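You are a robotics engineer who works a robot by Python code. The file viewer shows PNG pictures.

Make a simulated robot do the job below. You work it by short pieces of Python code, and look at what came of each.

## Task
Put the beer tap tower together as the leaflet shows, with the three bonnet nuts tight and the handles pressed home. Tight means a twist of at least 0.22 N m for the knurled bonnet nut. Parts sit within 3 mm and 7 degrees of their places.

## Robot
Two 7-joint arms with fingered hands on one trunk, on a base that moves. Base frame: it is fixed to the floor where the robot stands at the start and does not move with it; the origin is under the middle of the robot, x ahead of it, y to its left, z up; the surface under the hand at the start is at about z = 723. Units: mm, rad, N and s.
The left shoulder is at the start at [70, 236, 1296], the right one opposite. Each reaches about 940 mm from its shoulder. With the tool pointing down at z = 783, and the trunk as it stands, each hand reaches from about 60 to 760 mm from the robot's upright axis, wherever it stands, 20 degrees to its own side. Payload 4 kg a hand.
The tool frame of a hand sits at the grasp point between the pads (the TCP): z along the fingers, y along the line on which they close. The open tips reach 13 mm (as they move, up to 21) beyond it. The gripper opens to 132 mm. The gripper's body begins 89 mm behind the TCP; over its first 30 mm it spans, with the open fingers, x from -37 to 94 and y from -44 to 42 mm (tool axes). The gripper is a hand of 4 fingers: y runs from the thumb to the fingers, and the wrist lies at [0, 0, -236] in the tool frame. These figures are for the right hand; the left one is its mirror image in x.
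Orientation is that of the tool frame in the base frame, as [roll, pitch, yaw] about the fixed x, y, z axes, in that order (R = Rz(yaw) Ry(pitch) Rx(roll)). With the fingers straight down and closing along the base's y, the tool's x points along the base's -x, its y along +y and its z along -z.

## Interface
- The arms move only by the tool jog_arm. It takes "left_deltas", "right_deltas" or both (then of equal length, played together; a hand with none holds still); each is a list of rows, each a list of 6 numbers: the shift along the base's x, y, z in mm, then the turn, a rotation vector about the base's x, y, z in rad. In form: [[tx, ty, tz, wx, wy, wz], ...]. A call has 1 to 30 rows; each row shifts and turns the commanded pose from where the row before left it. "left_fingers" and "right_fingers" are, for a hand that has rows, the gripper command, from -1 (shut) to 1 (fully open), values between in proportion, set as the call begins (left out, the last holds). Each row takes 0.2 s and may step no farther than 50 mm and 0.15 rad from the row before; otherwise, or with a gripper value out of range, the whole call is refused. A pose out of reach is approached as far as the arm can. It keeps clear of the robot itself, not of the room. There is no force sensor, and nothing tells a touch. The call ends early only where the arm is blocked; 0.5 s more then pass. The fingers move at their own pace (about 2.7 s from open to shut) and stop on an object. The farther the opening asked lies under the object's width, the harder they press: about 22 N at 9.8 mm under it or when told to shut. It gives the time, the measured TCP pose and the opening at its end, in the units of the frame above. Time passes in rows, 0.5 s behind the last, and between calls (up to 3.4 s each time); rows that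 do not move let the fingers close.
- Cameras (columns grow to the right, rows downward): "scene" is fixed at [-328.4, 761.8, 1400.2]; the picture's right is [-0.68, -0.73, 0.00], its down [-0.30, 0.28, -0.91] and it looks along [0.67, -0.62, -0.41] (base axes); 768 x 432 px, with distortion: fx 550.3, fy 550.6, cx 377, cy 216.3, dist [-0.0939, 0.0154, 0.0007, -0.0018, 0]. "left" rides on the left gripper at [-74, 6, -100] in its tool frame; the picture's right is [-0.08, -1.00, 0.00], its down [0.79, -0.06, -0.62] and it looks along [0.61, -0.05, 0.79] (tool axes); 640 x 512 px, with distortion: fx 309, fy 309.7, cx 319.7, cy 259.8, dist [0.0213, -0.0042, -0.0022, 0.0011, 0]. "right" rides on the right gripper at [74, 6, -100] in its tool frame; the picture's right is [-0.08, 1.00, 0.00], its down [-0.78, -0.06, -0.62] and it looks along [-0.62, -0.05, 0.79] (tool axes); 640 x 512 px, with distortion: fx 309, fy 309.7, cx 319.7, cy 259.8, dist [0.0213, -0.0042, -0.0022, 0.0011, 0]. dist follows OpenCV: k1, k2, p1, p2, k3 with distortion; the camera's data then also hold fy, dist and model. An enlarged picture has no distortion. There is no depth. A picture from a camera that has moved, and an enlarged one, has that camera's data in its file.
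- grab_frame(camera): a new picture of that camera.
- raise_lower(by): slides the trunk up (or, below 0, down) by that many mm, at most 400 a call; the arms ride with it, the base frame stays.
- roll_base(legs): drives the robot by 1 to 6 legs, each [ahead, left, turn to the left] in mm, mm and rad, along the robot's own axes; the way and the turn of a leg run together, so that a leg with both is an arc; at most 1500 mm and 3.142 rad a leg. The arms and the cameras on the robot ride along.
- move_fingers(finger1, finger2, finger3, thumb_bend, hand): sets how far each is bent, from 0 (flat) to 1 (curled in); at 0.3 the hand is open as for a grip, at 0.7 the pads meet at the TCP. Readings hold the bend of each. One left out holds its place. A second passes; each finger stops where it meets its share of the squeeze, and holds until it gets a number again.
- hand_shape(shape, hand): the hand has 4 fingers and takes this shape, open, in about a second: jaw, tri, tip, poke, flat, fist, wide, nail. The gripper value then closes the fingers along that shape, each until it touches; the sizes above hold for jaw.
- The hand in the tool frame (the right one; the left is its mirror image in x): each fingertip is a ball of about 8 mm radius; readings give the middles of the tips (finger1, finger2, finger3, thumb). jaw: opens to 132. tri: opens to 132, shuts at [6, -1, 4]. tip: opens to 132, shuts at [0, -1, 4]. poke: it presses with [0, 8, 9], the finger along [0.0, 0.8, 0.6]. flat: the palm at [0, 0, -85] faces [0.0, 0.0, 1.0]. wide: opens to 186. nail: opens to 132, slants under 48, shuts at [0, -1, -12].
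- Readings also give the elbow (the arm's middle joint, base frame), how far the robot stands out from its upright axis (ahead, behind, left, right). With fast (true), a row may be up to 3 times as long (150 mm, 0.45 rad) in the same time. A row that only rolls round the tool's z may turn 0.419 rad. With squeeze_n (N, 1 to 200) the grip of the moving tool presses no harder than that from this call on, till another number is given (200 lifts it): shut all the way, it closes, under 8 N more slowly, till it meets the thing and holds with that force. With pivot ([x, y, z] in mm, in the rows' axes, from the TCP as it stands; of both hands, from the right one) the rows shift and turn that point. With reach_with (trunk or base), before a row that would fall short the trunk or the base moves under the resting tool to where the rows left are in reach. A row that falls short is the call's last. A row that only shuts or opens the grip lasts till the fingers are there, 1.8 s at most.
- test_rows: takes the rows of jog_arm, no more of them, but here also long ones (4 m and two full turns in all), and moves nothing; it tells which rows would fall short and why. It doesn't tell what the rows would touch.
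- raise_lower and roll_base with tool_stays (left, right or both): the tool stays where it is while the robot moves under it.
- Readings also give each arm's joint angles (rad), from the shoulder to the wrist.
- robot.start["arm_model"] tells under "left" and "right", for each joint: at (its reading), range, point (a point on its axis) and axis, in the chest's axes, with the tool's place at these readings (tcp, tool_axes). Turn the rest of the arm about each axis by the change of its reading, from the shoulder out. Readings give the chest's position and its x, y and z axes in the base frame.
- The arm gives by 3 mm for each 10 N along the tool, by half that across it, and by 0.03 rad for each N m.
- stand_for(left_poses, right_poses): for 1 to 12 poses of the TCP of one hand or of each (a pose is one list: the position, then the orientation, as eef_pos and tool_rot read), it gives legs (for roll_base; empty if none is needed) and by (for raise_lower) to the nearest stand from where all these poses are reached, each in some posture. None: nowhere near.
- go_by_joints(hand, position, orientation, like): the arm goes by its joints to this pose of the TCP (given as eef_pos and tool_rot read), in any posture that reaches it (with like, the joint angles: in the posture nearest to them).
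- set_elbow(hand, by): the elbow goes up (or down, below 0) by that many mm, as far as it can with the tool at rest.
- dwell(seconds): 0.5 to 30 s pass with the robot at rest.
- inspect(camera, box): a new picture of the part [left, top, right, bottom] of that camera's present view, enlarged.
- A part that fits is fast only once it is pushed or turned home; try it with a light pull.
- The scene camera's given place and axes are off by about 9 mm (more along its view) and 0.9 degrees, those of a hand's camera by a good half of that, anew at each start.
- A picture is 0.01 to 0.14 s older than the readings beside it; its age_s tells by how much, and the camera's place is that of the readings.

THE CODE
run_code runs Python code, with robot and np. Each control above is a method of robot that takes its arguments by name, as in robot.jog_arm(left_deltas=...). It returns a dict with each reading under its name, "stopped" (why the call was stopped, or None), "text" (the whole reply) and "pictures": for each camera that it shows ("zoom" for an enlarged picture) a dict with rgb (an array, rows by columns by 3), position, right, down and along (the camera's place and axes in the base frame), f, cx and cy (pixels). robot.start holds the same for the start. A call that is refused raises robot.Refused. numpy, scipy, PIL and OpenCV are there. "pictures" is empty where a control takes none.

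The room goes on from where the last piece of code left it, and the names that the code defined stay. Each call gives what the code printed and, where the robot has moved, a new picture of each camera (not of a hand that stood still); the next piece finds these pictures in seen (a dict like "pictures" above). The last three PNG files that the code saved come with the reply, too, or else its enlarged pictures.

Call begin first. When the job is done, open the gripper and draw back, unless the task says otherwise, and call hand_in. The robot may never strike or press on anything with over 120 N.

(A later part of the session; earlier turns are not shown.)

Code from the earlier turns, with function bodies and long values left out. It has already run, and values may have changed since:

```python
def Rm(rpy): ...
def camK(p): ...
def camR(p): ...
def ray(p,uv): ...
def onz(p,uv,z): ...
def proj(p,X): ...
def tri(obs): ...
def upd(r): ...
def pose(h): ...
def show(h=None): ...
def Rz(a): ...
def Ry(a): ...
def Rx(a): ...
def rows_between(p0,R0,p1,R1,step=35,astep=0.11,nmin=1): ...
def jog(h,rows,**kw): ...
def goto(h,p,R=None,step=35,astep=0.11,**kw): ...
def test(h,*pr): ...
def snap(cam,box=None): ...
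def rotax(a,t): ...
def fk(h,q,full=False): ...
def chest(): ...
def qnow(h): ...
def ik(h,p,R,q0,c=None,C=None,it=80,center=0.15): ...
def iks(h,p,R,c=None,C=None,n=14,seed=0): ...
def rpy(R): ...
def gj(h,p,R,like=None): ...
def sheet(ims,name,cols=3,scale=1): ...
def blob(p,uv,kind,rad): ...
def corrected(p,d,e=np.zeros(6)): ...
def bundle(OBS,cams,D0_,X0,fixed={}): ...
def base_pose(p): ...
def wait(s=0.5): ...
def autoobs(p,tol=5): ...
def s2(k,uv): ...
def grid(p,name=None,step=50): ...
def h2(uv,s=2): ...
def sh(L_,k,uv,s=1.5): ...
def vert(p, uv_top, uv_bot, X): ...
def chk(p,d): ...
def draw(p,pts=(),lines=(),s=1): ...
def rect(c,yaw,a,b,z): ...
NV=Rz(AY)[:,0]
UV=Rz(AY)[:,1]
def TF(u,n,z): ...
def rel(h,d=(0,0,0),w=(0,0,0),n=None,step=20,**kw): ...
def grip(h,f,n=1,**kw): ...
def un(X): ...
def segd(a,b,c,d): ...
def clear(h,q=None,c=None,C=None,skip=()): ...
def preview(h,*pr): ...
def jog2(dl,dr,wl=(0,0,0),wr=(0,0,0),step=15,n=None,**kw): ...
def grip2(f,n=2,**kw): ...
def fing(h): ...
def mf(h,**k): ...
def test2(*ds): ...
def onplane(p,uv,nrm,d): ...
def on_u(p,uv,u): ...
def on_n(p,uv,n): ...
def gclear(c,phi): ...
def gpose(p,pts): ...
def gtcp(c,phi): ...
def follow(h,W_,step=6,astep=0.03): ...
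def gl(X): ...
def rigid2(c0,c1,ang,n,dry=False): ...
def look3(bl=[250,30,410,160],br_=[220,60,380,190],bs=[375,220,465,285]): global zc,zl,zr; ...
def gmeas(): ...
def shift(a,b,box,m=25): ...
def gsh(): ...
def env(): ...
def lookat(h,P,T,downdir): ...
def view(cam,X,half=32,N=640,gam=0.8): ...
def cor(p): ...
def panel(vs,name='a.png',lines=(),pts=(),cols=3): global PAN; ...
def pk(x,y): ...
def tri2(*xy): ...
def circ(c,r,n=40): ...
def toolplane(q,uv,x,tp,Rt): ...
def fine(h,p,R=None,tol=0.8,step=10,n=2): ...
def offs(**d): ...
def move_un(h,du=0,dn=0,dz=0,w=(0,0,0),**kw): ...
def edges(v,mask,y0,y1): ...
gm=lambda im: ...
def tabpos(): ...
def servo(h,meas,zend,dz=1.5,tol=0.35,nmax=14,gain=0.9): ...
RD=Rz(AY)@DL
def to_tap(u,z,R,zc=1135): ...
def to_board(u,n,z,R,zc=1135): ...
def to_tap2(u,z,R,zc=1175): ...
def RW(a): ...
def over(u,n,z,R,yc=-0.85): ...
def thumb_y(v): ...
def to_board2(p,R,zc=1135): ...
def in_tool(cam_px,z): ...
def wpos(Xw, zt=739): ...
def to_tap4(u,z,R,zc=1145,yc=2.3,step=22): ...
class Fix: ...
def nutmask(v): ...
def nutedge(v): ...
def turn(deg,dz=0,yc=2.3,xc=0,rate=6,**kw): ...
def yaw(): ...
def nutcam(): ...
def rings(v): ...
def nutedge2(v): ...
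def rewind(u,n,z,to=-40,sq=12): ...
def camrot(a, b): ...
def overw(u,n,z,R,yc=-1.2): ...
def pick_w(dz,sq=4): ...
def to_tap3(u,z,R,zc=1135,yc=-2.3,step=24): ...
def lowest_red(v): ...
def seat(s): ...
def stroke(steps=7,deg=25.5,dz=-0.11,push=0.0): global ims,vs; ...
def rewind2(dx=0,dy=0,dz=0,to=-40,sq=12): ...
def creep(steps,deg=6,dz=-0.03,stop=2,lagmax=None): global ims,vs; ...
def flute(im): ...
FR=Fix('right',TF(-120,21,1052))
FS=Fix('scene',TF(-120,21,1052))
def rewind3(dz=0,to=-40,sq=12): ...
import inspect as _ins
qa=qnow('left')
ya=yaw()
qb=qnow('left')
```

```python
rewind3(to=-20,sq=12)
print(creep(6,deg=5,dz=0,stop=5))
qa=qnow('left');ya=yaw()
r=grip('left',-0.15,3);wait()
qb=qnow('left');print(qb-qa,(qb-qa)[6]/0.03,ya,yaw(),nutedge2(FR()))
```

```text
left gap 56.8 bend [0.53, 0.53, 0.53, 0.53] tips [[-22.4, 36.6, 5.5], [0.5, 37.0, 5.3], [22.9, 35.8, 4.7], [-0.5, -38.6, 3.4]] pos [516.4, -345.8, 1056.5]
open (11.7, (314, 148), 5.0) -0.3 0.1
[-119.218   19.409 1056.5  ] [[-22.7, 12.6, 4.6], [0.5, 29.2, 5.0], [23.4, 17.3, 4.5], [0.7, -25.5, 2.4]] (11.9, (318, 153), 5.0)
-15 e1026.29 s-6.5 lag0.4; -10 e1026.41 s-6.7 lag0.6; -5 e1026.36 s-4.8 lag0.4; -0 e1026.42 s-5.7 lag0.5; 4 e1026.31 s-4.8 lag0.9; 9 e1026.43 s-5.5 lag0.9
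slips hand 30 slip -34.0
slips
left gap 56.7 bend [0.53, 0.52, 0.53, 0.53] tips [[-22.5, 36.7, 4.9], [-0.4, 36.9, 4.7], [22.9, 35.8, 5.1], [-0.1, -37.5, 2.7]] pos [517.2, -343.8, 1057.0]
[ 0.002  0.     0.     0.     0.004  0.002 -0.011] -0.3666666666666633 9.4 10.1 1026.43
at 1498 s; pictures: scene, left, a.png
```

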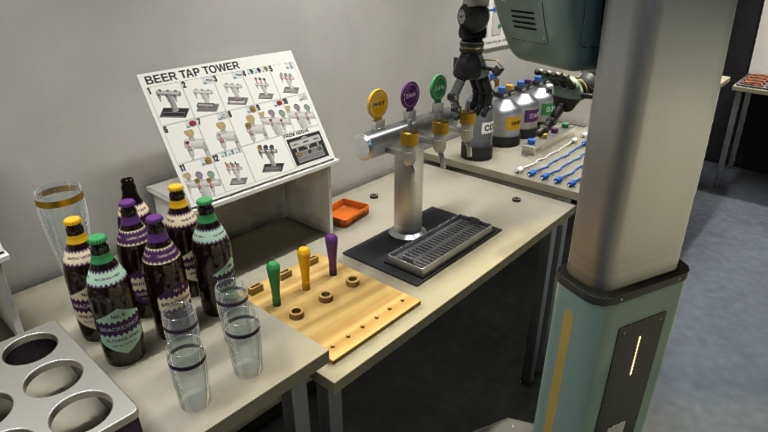

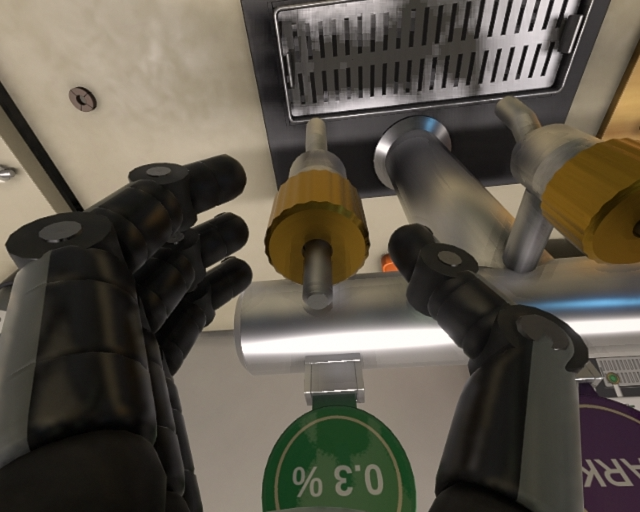

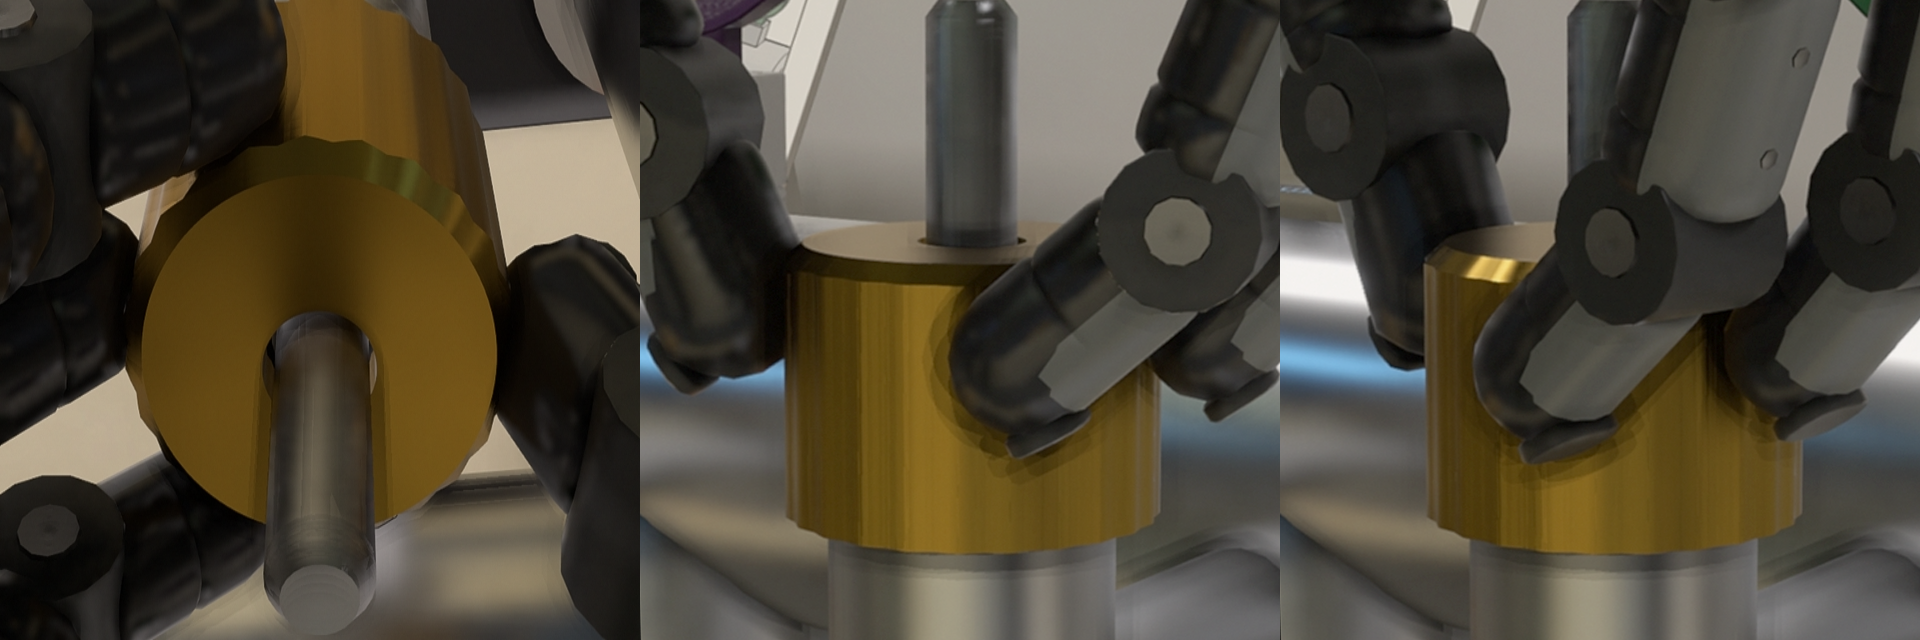

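```python
move_un('left',0,0,75,n=3);wait()
print(un(pose('left')[0]),yaw())
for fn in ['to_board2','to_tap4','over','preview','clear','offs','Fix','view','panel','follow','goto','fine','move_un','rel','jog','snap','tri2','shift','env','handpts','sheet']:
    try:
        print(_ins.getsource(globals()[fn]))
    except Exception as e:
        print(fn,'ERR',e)
```

```text
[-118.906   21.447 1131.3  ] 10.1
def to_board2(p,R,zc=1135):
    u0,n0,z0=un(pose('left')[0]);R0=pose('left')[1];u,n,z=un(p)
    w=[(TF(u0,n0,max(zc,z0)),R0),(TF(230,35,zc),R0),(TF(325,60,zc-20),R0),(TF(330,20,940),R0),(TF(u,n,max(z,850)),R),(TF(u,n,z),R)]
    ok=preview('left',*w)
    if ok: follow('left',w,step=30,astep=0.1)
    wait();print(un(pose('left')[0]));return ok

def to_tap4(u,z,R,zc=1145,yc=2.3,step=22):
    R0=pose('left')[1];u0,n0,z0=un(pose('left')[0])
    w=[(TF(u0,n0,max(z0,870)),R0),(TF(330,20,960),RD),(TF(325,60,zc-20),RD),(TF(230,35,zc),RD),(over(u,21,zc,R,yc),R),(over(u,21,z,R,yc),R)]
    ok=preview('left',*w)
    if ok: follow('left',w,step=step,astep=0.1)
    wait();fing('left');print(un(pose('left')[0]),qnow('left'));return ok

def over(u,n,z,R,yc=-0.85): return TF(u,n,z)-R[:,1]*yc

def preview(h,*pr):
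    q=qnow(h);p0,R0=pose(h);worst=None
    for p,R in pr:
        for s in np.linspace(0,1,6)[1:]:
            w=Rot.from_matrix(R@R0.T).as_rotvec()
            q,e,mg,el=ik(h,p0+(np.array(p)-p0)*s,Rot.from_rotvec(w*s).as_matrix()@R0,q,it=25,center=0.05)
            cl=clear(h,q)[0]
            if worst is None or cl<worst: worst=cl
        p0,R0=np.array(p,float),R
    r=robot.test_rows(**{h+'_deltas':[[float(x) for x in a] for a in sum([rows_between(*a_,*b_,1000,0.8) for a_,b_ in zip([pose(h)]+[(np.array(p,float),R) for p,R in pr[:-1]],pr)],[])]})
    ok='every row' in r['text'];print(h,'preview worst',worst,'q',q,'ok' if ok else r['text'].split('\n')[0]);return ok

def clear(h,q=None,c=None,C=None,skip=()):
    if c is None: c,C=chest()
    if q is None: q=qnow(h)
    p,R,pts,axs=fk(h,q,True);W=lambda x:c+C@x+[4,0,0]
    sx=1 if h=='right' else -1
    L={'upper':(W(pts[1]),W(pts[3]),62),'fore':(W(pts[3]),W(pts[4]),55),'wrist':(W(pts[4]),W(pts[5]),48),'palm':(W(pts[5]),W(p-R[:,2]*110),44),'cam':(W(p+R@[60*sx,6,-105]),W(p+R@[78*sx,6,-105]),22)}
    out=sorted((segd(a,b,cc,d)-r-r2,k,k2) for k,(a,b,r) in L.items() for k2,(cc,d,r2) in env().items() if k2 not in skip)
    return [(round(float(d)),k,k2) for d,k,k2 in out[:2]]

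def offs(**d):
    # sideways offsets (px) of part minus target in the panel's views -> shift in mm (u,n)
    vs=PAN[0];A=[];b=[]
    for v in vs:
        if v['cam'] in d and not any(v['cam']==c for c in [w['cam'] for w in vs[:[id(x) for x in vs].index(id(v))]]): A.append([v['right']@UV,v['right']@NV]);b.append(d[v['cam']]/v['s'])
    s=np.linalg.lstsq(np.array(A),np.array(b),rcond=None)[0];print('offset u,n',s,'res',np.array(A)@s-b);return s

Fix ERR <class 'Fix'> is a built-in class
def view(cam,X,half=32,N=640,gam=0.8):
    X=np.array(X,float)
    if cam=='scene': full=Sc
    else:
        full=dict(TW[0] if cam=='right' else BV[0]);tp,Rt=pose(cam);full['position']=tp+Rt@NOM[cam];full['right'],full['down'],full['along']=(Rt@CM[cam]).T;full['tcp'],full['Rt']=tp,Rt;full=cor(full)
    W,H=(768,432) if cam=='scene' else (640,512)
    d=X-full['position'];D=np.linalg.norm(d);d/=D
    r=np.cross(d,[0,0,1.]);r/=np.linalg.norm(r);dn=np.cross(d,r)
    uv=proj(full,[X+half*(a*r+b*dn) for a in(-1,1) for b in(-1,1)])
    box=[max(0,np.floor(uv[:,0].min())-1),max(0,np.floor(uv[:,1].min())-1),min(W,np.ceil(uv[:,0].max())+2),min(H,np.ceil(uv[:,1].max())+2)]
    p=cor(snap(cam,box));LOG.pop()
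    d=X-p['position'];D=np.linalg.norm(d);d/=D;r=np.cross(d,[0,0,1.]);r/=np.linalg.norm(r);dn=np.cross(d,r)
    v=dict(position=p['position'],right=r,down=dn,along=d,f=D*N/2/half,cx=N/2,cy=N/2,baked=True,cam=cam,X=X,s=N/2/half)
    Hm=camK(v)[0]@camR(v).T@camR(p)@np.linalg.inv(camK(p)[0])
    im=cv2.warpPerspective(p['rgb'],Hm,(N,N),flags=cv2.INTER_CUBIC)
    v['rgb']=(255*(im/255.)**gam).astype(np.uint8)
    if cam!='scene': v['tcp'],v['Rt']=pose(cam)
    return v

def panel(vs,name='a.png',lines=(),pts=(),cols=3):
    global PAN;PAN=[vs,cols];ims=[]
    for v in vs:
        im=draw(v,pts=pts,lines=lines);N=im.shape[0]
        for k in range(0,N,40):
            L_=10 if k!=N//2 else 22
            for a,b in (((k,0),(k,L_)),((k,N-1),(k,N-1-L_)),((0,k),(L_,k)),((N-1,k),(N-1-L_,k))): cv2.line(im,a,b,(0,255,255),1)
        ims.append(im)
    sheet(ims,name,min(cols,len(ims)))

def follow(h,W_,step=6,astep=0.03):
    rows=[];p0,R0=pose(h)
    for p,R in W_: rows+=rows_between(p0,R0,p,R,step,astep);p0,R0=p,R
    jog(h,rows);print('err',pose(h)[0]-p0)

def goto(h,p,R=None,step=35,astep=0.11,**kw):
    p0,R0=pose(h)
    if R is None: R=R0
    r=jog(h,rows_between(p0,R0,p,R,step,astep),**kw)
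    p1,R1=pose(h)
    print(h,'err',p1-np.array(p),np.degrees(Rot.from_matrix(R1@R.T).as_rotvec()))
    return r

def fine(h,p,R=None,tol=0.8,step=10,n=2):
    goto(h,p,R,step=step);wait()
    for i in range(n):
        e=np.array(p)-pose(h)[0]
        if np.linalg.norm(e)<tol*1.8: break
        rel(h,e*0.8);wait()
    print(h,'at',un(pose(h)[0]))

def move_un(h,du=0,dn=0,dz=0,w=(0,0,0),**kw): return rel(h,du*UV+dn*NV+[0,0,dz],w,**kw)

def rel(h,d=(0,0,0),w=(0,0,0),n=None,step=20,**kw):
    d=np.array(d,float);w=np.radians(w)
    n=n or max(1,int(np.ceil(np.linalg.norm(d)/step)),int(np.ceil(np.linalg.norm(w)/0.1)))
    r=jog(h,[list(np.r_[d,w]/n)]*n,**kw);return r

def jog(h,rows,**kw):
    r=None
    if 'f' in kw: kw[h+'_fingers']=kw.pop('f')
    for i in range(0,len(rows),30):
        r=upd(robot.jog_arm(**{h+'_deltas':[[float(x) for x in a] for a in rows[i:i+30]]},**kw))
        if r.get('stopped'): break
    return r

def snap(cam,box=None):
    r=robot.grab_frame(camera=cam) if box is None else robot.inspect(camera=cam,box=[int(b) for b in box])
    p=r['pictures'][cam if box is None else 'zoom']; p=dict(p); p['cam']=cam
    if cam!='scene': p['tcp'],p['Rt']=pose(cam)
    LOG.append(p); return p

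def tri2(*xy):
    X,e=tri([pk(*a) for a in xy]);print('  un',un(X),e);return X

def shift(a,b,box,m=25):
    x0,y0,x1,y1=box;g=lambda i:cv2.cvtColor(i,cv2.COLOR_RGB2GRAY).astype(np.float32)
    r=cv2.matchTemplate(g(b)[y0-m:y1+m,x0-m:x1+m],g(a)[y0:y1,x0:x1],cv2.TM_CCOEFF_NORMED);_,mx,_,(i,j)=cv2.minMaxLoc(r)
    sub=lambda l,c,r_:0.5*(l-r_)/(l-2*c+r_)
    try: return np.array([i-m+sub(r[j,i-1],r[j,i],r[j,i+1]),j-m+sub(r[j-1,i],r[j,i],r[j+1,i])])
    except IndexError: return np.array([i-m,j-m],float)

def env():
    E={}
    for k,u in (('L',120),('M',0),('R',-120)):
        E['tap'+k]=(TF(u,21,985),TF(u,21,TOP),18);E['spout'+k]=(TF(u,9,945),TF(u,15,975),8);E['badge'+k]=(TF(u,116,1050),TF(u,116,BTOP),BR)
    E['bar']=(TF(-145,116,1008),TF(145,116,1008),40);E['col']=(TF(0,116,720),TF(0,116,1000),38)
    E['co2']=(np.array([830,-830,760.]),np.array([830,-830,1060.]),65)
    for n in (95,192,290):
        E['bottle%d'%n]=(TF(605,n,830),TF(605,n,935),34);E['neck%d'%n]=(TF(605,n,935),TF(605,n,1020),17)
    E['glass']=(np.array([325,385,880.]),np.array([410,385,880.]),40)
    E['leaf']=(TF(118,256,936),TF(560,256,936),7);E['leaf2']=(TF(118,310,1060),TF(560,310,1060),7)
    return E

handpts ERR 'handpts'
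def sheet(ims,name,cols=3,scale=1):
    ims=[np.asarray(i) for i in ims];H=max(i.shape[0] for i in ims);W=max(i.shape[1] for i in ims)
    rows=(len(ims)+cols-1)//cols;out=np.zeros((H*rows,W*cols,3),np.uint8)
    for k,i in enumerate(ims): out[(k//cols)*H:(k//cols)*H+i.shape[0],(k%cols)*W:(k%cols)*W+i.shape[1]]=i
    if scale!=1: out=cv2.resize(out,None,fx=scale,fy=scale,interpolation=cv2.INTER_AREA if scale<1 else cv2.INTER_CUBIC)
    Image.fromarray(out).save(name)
at 1500 s; pictures: scene, left
```

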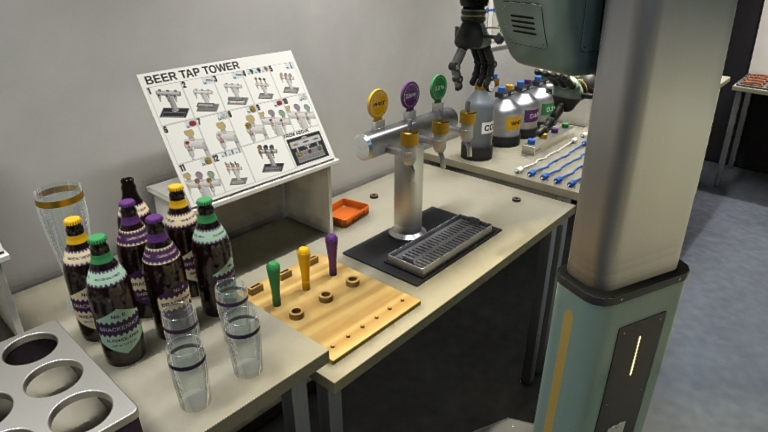

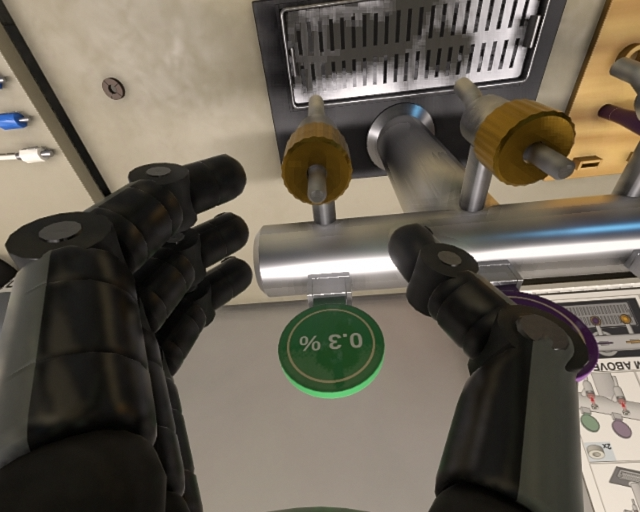

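```python
a=snap('scene',[245,125,335,185])['rgb'];b=snap('scene',[255,220,365,320])['rgb']
from PIL import Image
Image.fromarray(a).save('a.png');Image.fromarray(b).save('b.png');print(a.shape,b.shape)
```

```text
(435, 768, 3) (435, 768, 3)
at 1500 s; pictures: a.png, b.png
```

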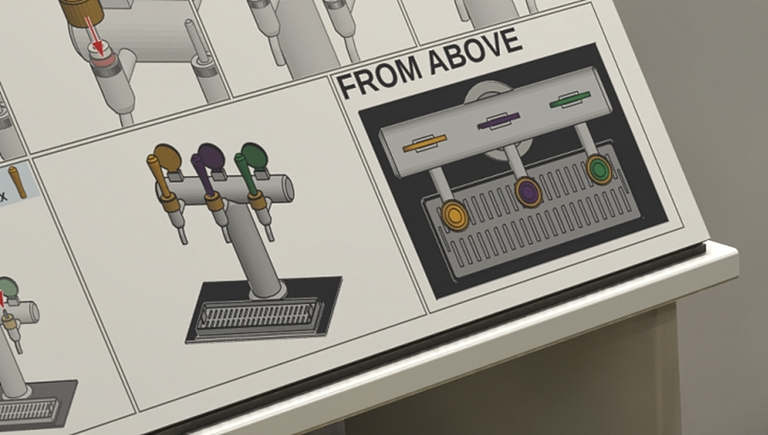

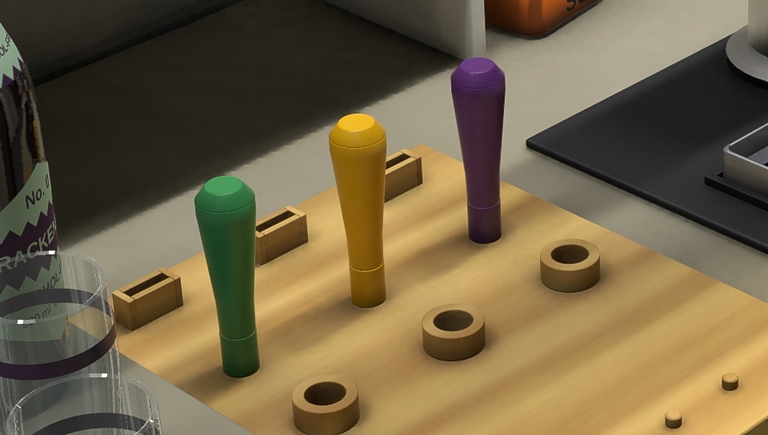

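```python
vs=[view('scene',TF(u,105,783),half=64) for u in (465,380,295)]
panel(vs)
a=snap('scene',[205,150,265,195])['rgb'];Image.fromarray(a).save('b.png')
print(vs[0]['along'],vs[0]['right']@UV,vs[0]['right']@NV)
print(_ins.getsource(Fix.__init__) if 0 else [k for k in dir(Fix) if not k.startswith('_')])
```

```text
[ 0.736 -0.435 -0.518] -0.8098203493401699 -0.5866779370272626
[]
at 1500 s; pictures: a.png, b.png
```

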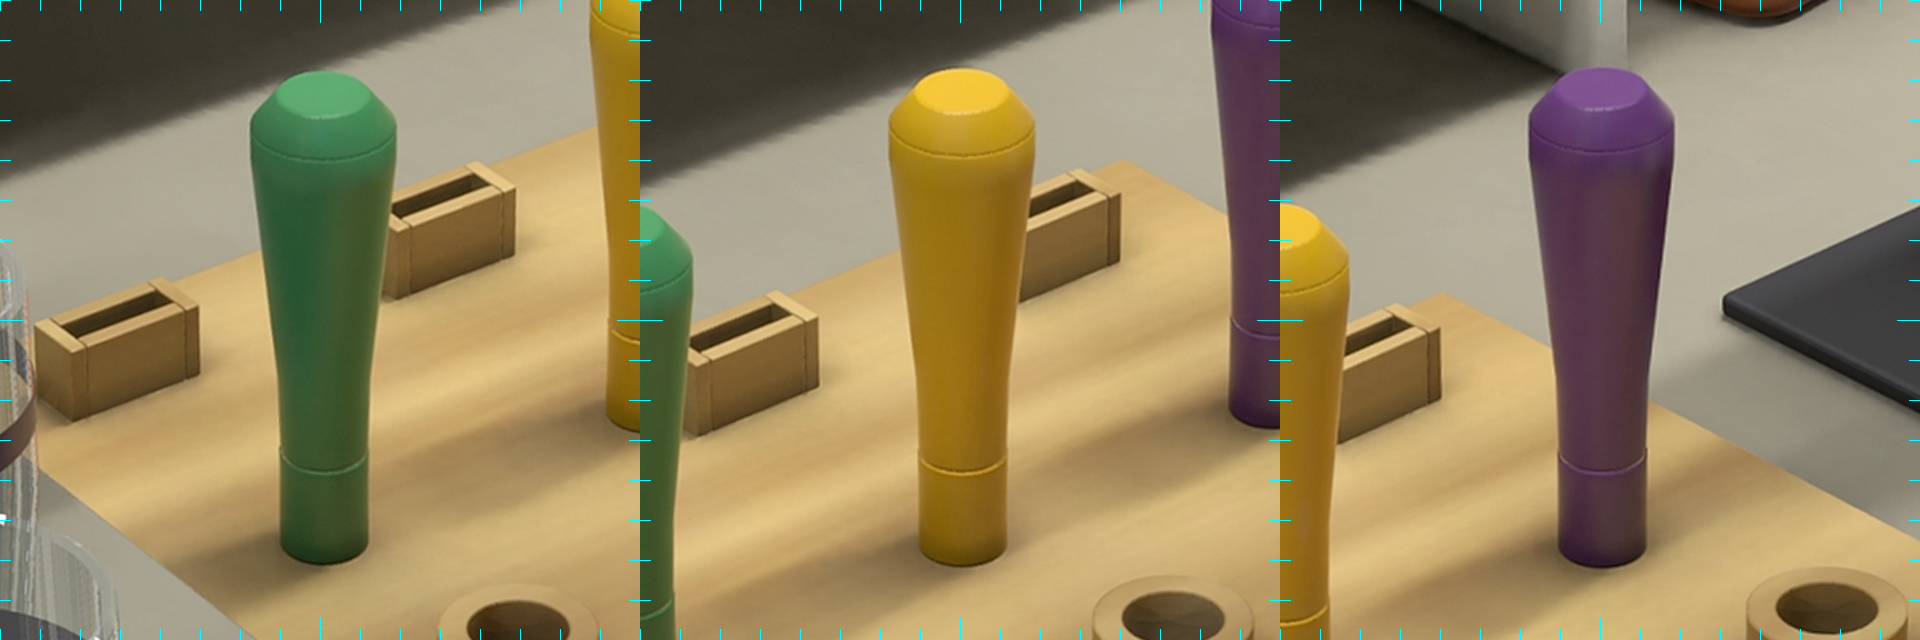

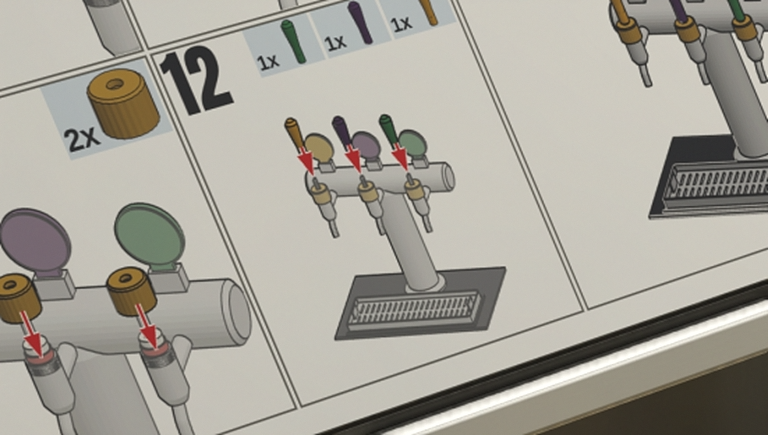

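```python
print(preview('left',(TF(-120,21,1200),RD),(TF(230,35,1200),RD),(TF(325,70,1180),RD)))
print(preview('left',(TF(-120,21,1215),RD),(TF(230,50,1215),RD),(TF(325,90,1190),RD)))
ok=to_board2(over(465,105,880,RD,yc=0),RD,zc=1140)
print(ok,qnow('left'),clear('left'))
panel([view('scene',TF(465,105,840),half=64),view('left',TF(465,105,830),half=50)])
```

```text
left preview worst (94, 'palm', 'badgeR') q [ 2.436  1.288 -2.336  2.362 -1.466  0.206  1.407] ok
True
left preview worst (97, 'palm', 'badgeR') q [ 2.448  1.256 -2.343  2.289 -1.466  0.234  1.355] ok
True
left preview worst (73, 'palm', 'bottle95') q [ 1.142  1.396 -1.931  1.731 -0.802 -0.184  0.685] ok
err [-0.251 -3.143  1.3  ]
[461.984 104.567 881.2  ]
True [ 1.351  1.405 -2.143  1.775 -0.791 -0.182  0.716] [(76, 'palm', 'bottle95'), (81, 'palm', 'neck95')]
at 1508 s; pictures: scene, left, a.png
```

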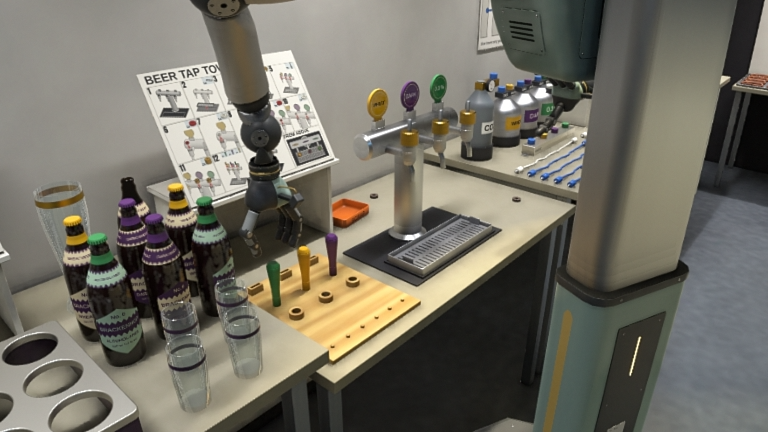

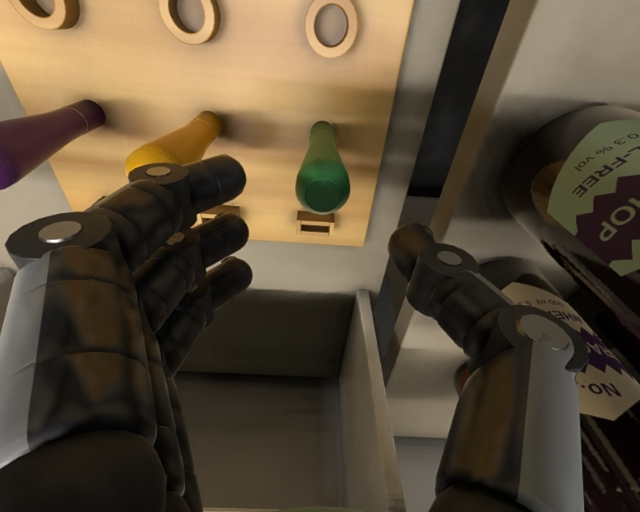

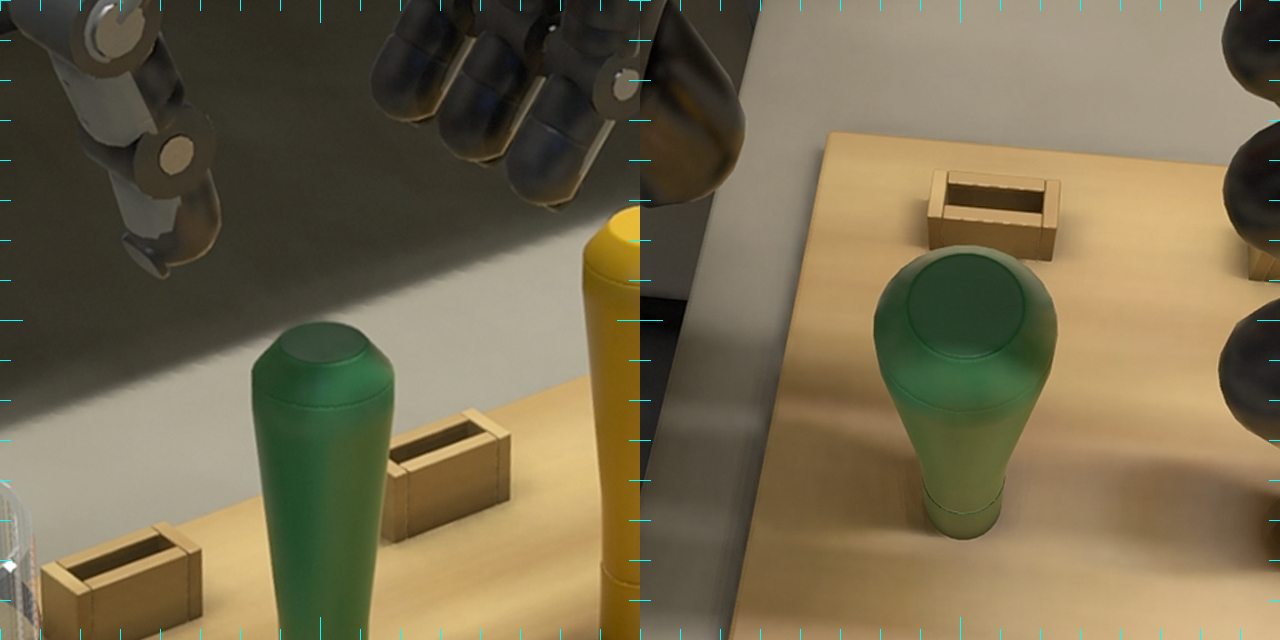

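```python
Xg=tri2((323,342),(966,305))
ug,ng,zg=un(Xg)
fine('left',over(ug,ng,850,RD,yc=0),RD)
fine('left',over(ug,ng,818,RD,yc=0),RD,step=8)
fing('left')
panel([view('scene',TF(ug,ng,800),half=64),view('left',TF(ug,ng,820),half=45)])
```

```text
un [464.078 105.371 834.543] [0.08, 0.08]
left err [-1.006  4.14   0.9  ] [-0.402  0.251 -0.172]
left at [464.533 106.311 849.5  ]
left err [-0.806  0.54  -1.8  ] [-0.091 -0.008 -0.173]
left at [464.427 105.297 818.9  ]
left jaw gap 56.4 bend [0.53, 0.53, 0.53, 0.53] tips [[-22.5, 36.7, 4.9], [-0.5, 35.3, 5.4], [22.9, 35.8, 5.1], [0.7, -37.7, 3.8]]
at 1516 s; pictures: scene, left, a.png
```

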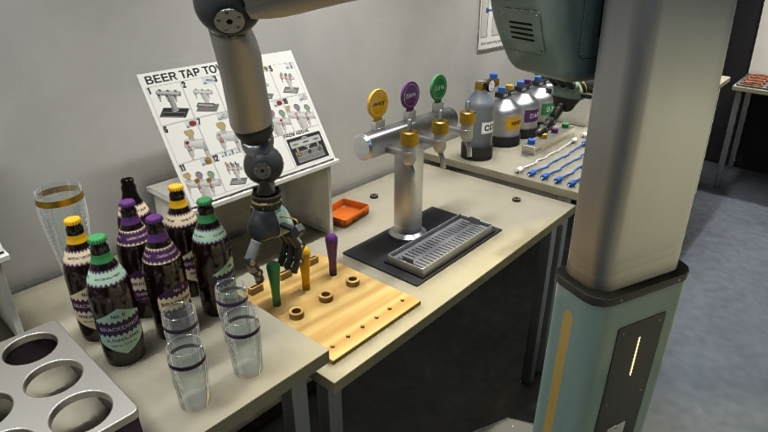

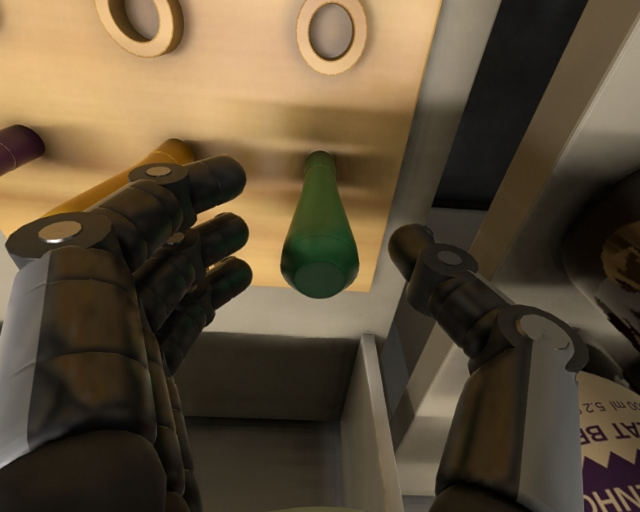

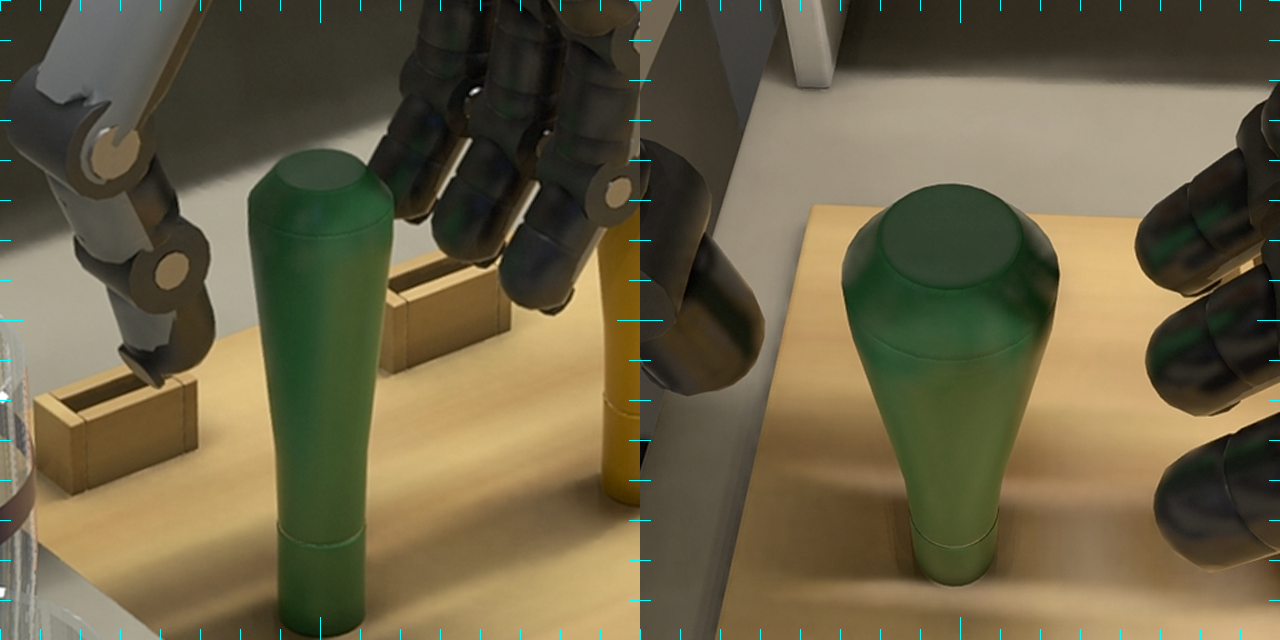

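```python
HS=Fix('scene',TF(ug,ng,785),half=64);h0=HS()
grip('left',-0.45,3,squeeze_n=6)
h1=HS();l1=view('left',TF(ug,ng,815),half=45)
grip('left',-1,6,squeeze_n=6);wait()
grip('left',-1,3,squeeze_n=14);wait()
h2=HS();l2=view('left',TF(ug,ng,815),half=45)
panel([h0,h2,l2]);fing('left')
```

```text
left gap 35.4 bend [0.59, 0.59, 0.59, 0.59] tips [[-22.6, 26.8, 6.2], [-0.5, 26.4, 5.0], [23.1, 25.9, 5.0], [-0.4, -27.3, 3.8]] pos [544.7, 245.6, 818.9]
left gap 14.8 bend [0.71, 0.62, 0.71, 0.63] tips [[-23.3, 4.6, 4.4], [0.2, 20.8, 5.8], [23.4, 5.8, 4.3], [0.4, -20.1, 2.3]] pos [544.7, 245.5, 818.9]
left gap 12.2 bend [0.74, 0.61, 0.74, 0.64] tips [[-22.3, -1.4, 1.8], [0.6, 23.3, 5.8], [23.0, -1.5, 2.3], [-0.6, -16.3, 4.0]] pos [544.7, 245.4, 818.8]
left jaw gap 11.6 bend [0.74, 0.61, 0.74, 0.65] tips [[-22.3, -1.4, 1.8], [0.6, 23.3, 5.8], [23.0, -1.5, 2.3], [-0.6, -16.3, 4.0]]
at 1521 s; pictures: scene, left, a.png
```

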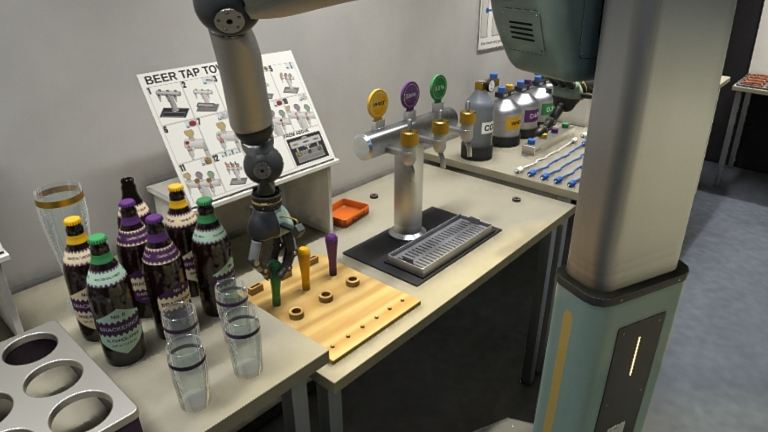

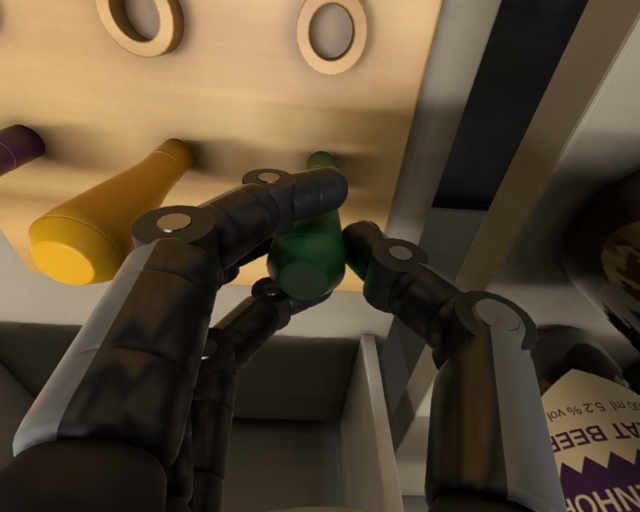

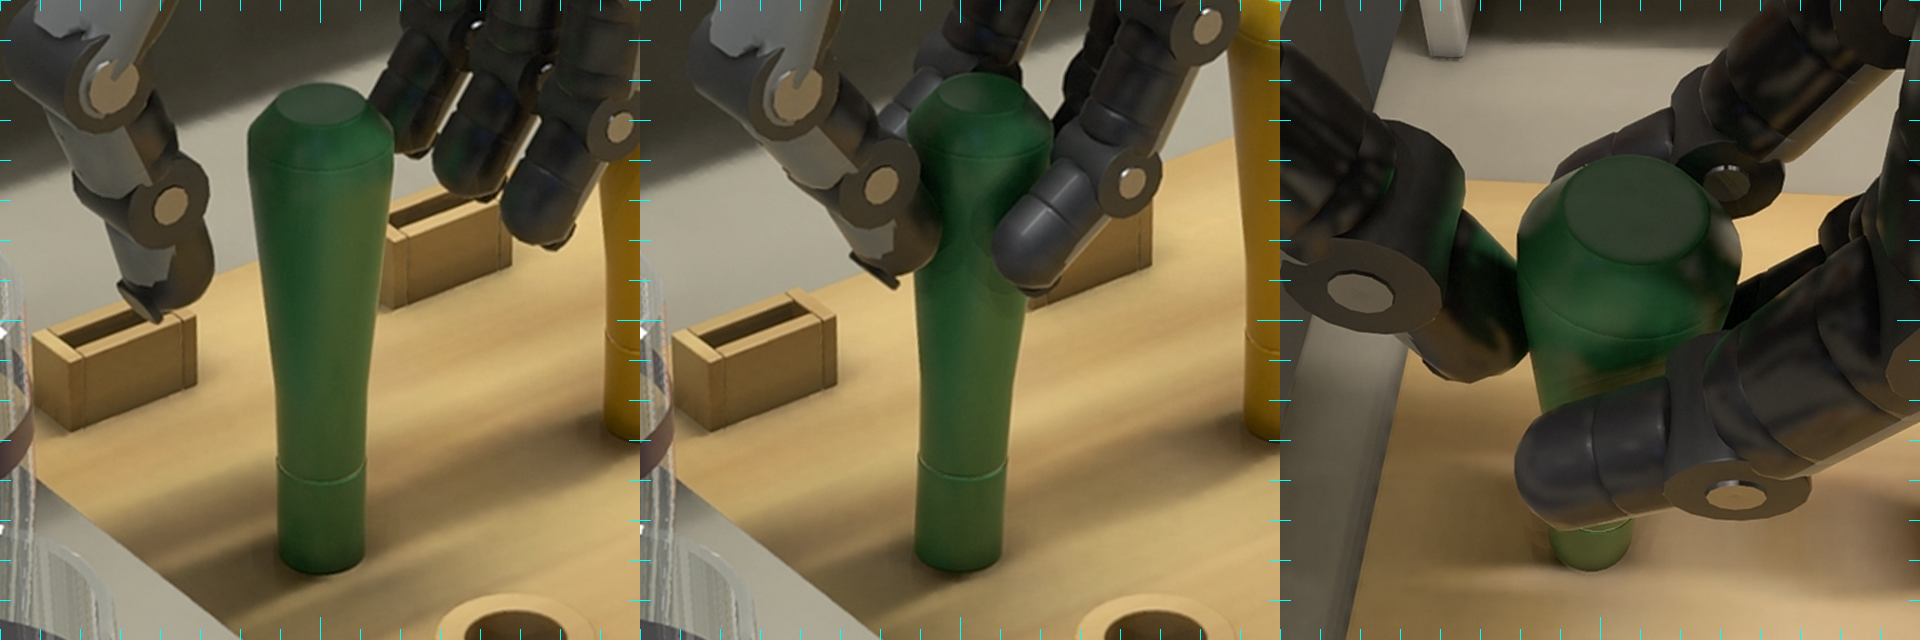

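```python
move_un('left',0,0,6,n=3);wait();h3=HS()
move_un('left',0,0,24,n=5);wait();h4=HS()
fing('left');print(un(pose('left')[0]))
panel([h3,h4,view('left',TF(ug,ng,830),half=55)])
```

```text
left jaw gap 10.6 bend [0.74, 0.61, 0.74, 0.65] tips [[-22.3, -1.4, 1.8], [0.4, 22.3, 6.0], [23.0, -1.5, 2.3], [-0.6, -16.3, 4.0]]
[463.58  103.611 848.4  ]
at 1525 s; pictures: scene, left, a.png
```

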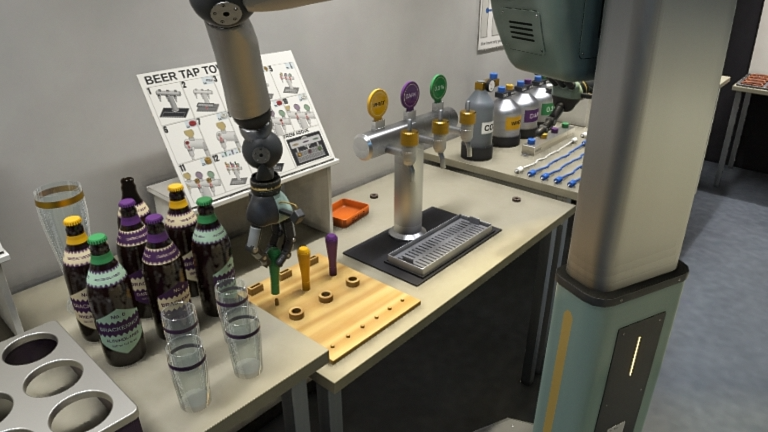

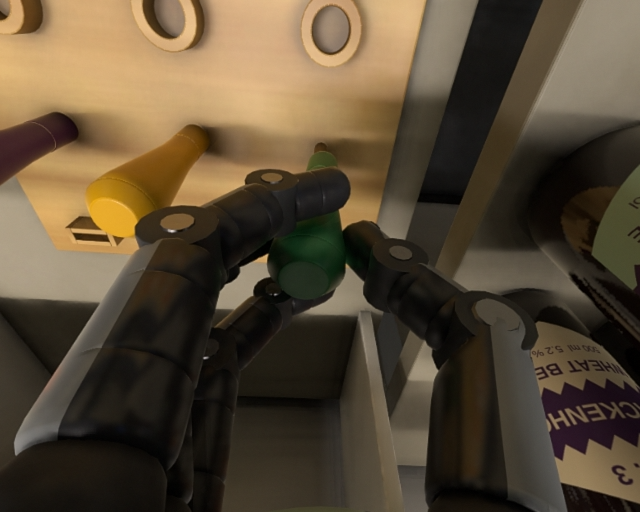

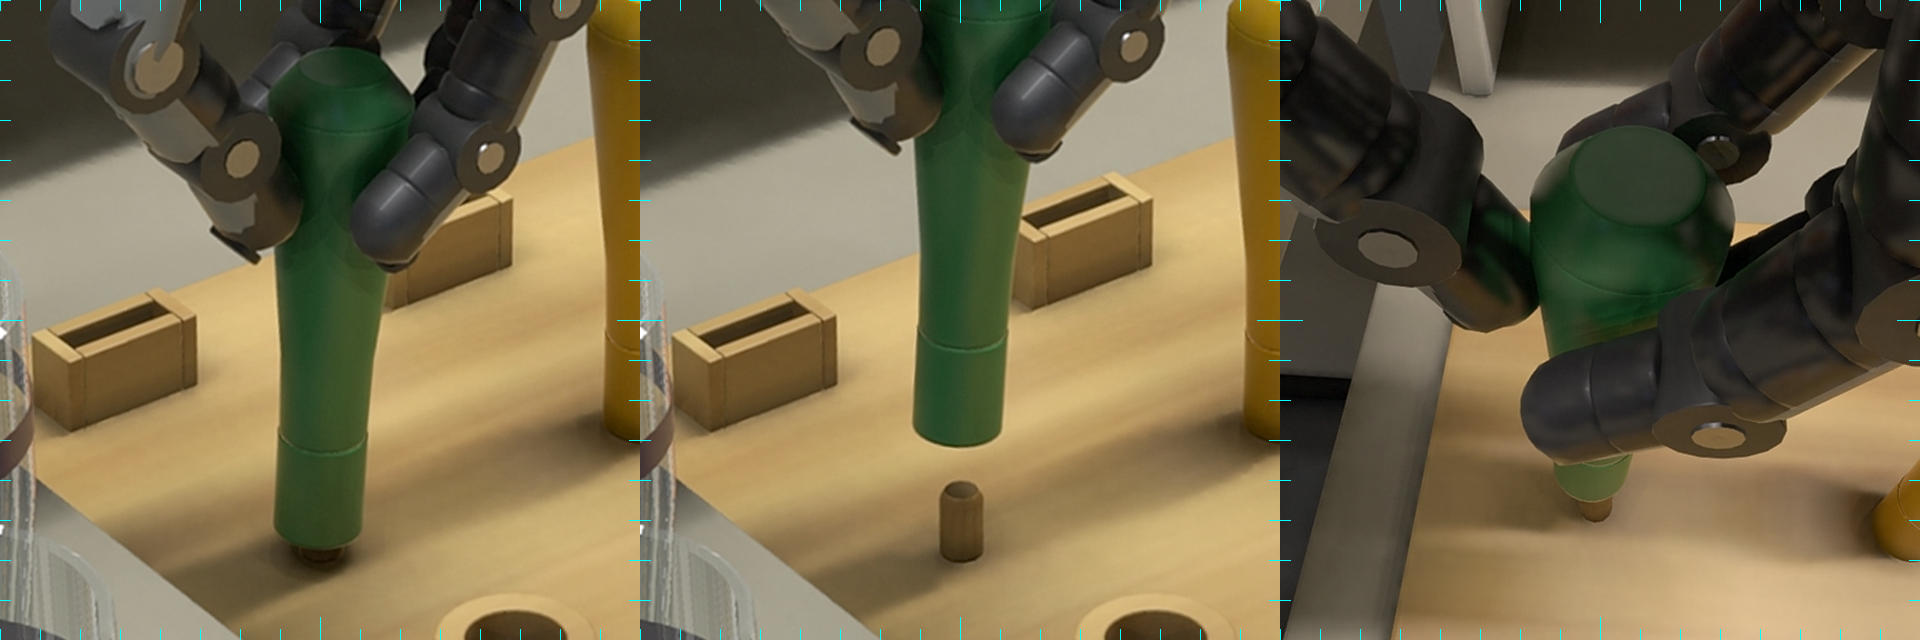

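```python
def to_tap5(u,z,R=RD,zc=1200,yc=0,step=20):
    R0=pose('left')[1];u0,n0,z0=un(pose('left')[0])
    w=[(TF(u0,n0,960),R0),(TF(340,50,1030),RD),(TF(325,70,zc-20),RD),(TF(230,35,zc),RD),(over(u,21,zc,R,yc),R),(over(u,21,z,R,yc),R)]
    ok=preview('left',*w)
    if ok: follow('left',w,step=step,astep=0.1)
    wait();fing('left');print(un(pose('left')[0]),qnow('left'));return ok
to_tap5(-120,1190)
print(un(pose('right')[0]))
vs=[view(c,TF(-120,21,1125),half=64) for c in ('right','scene')]
panel(vs+[view('left',TF(-120,21,1150),half=55)])
```

```text
left preview worst (71, 'palm', 'bottle95') q [ 2.1   -0.07  -2.028  1.554 -1.083  0.536  2.045] ok
err [-1.556  2.93   0.4  ]
left jaw gap 10.5 bend [0.74, 0.62, 0.74, 0.65] tips [[-22.3, -1.4, 1.8], [0.7, 20.2, 7.0], [23.0, -1.5, 2.3], [-0.2, -18.4, 2.9]]
[-118.123   19.512 1189.8  ] [ 2.094 -0.049 -2.002  1.581 -1.105  0.513  2.054]
[-199.846 -146.598 1095.1  ]
at 1536 s; pictures: scene, left, a.png
```

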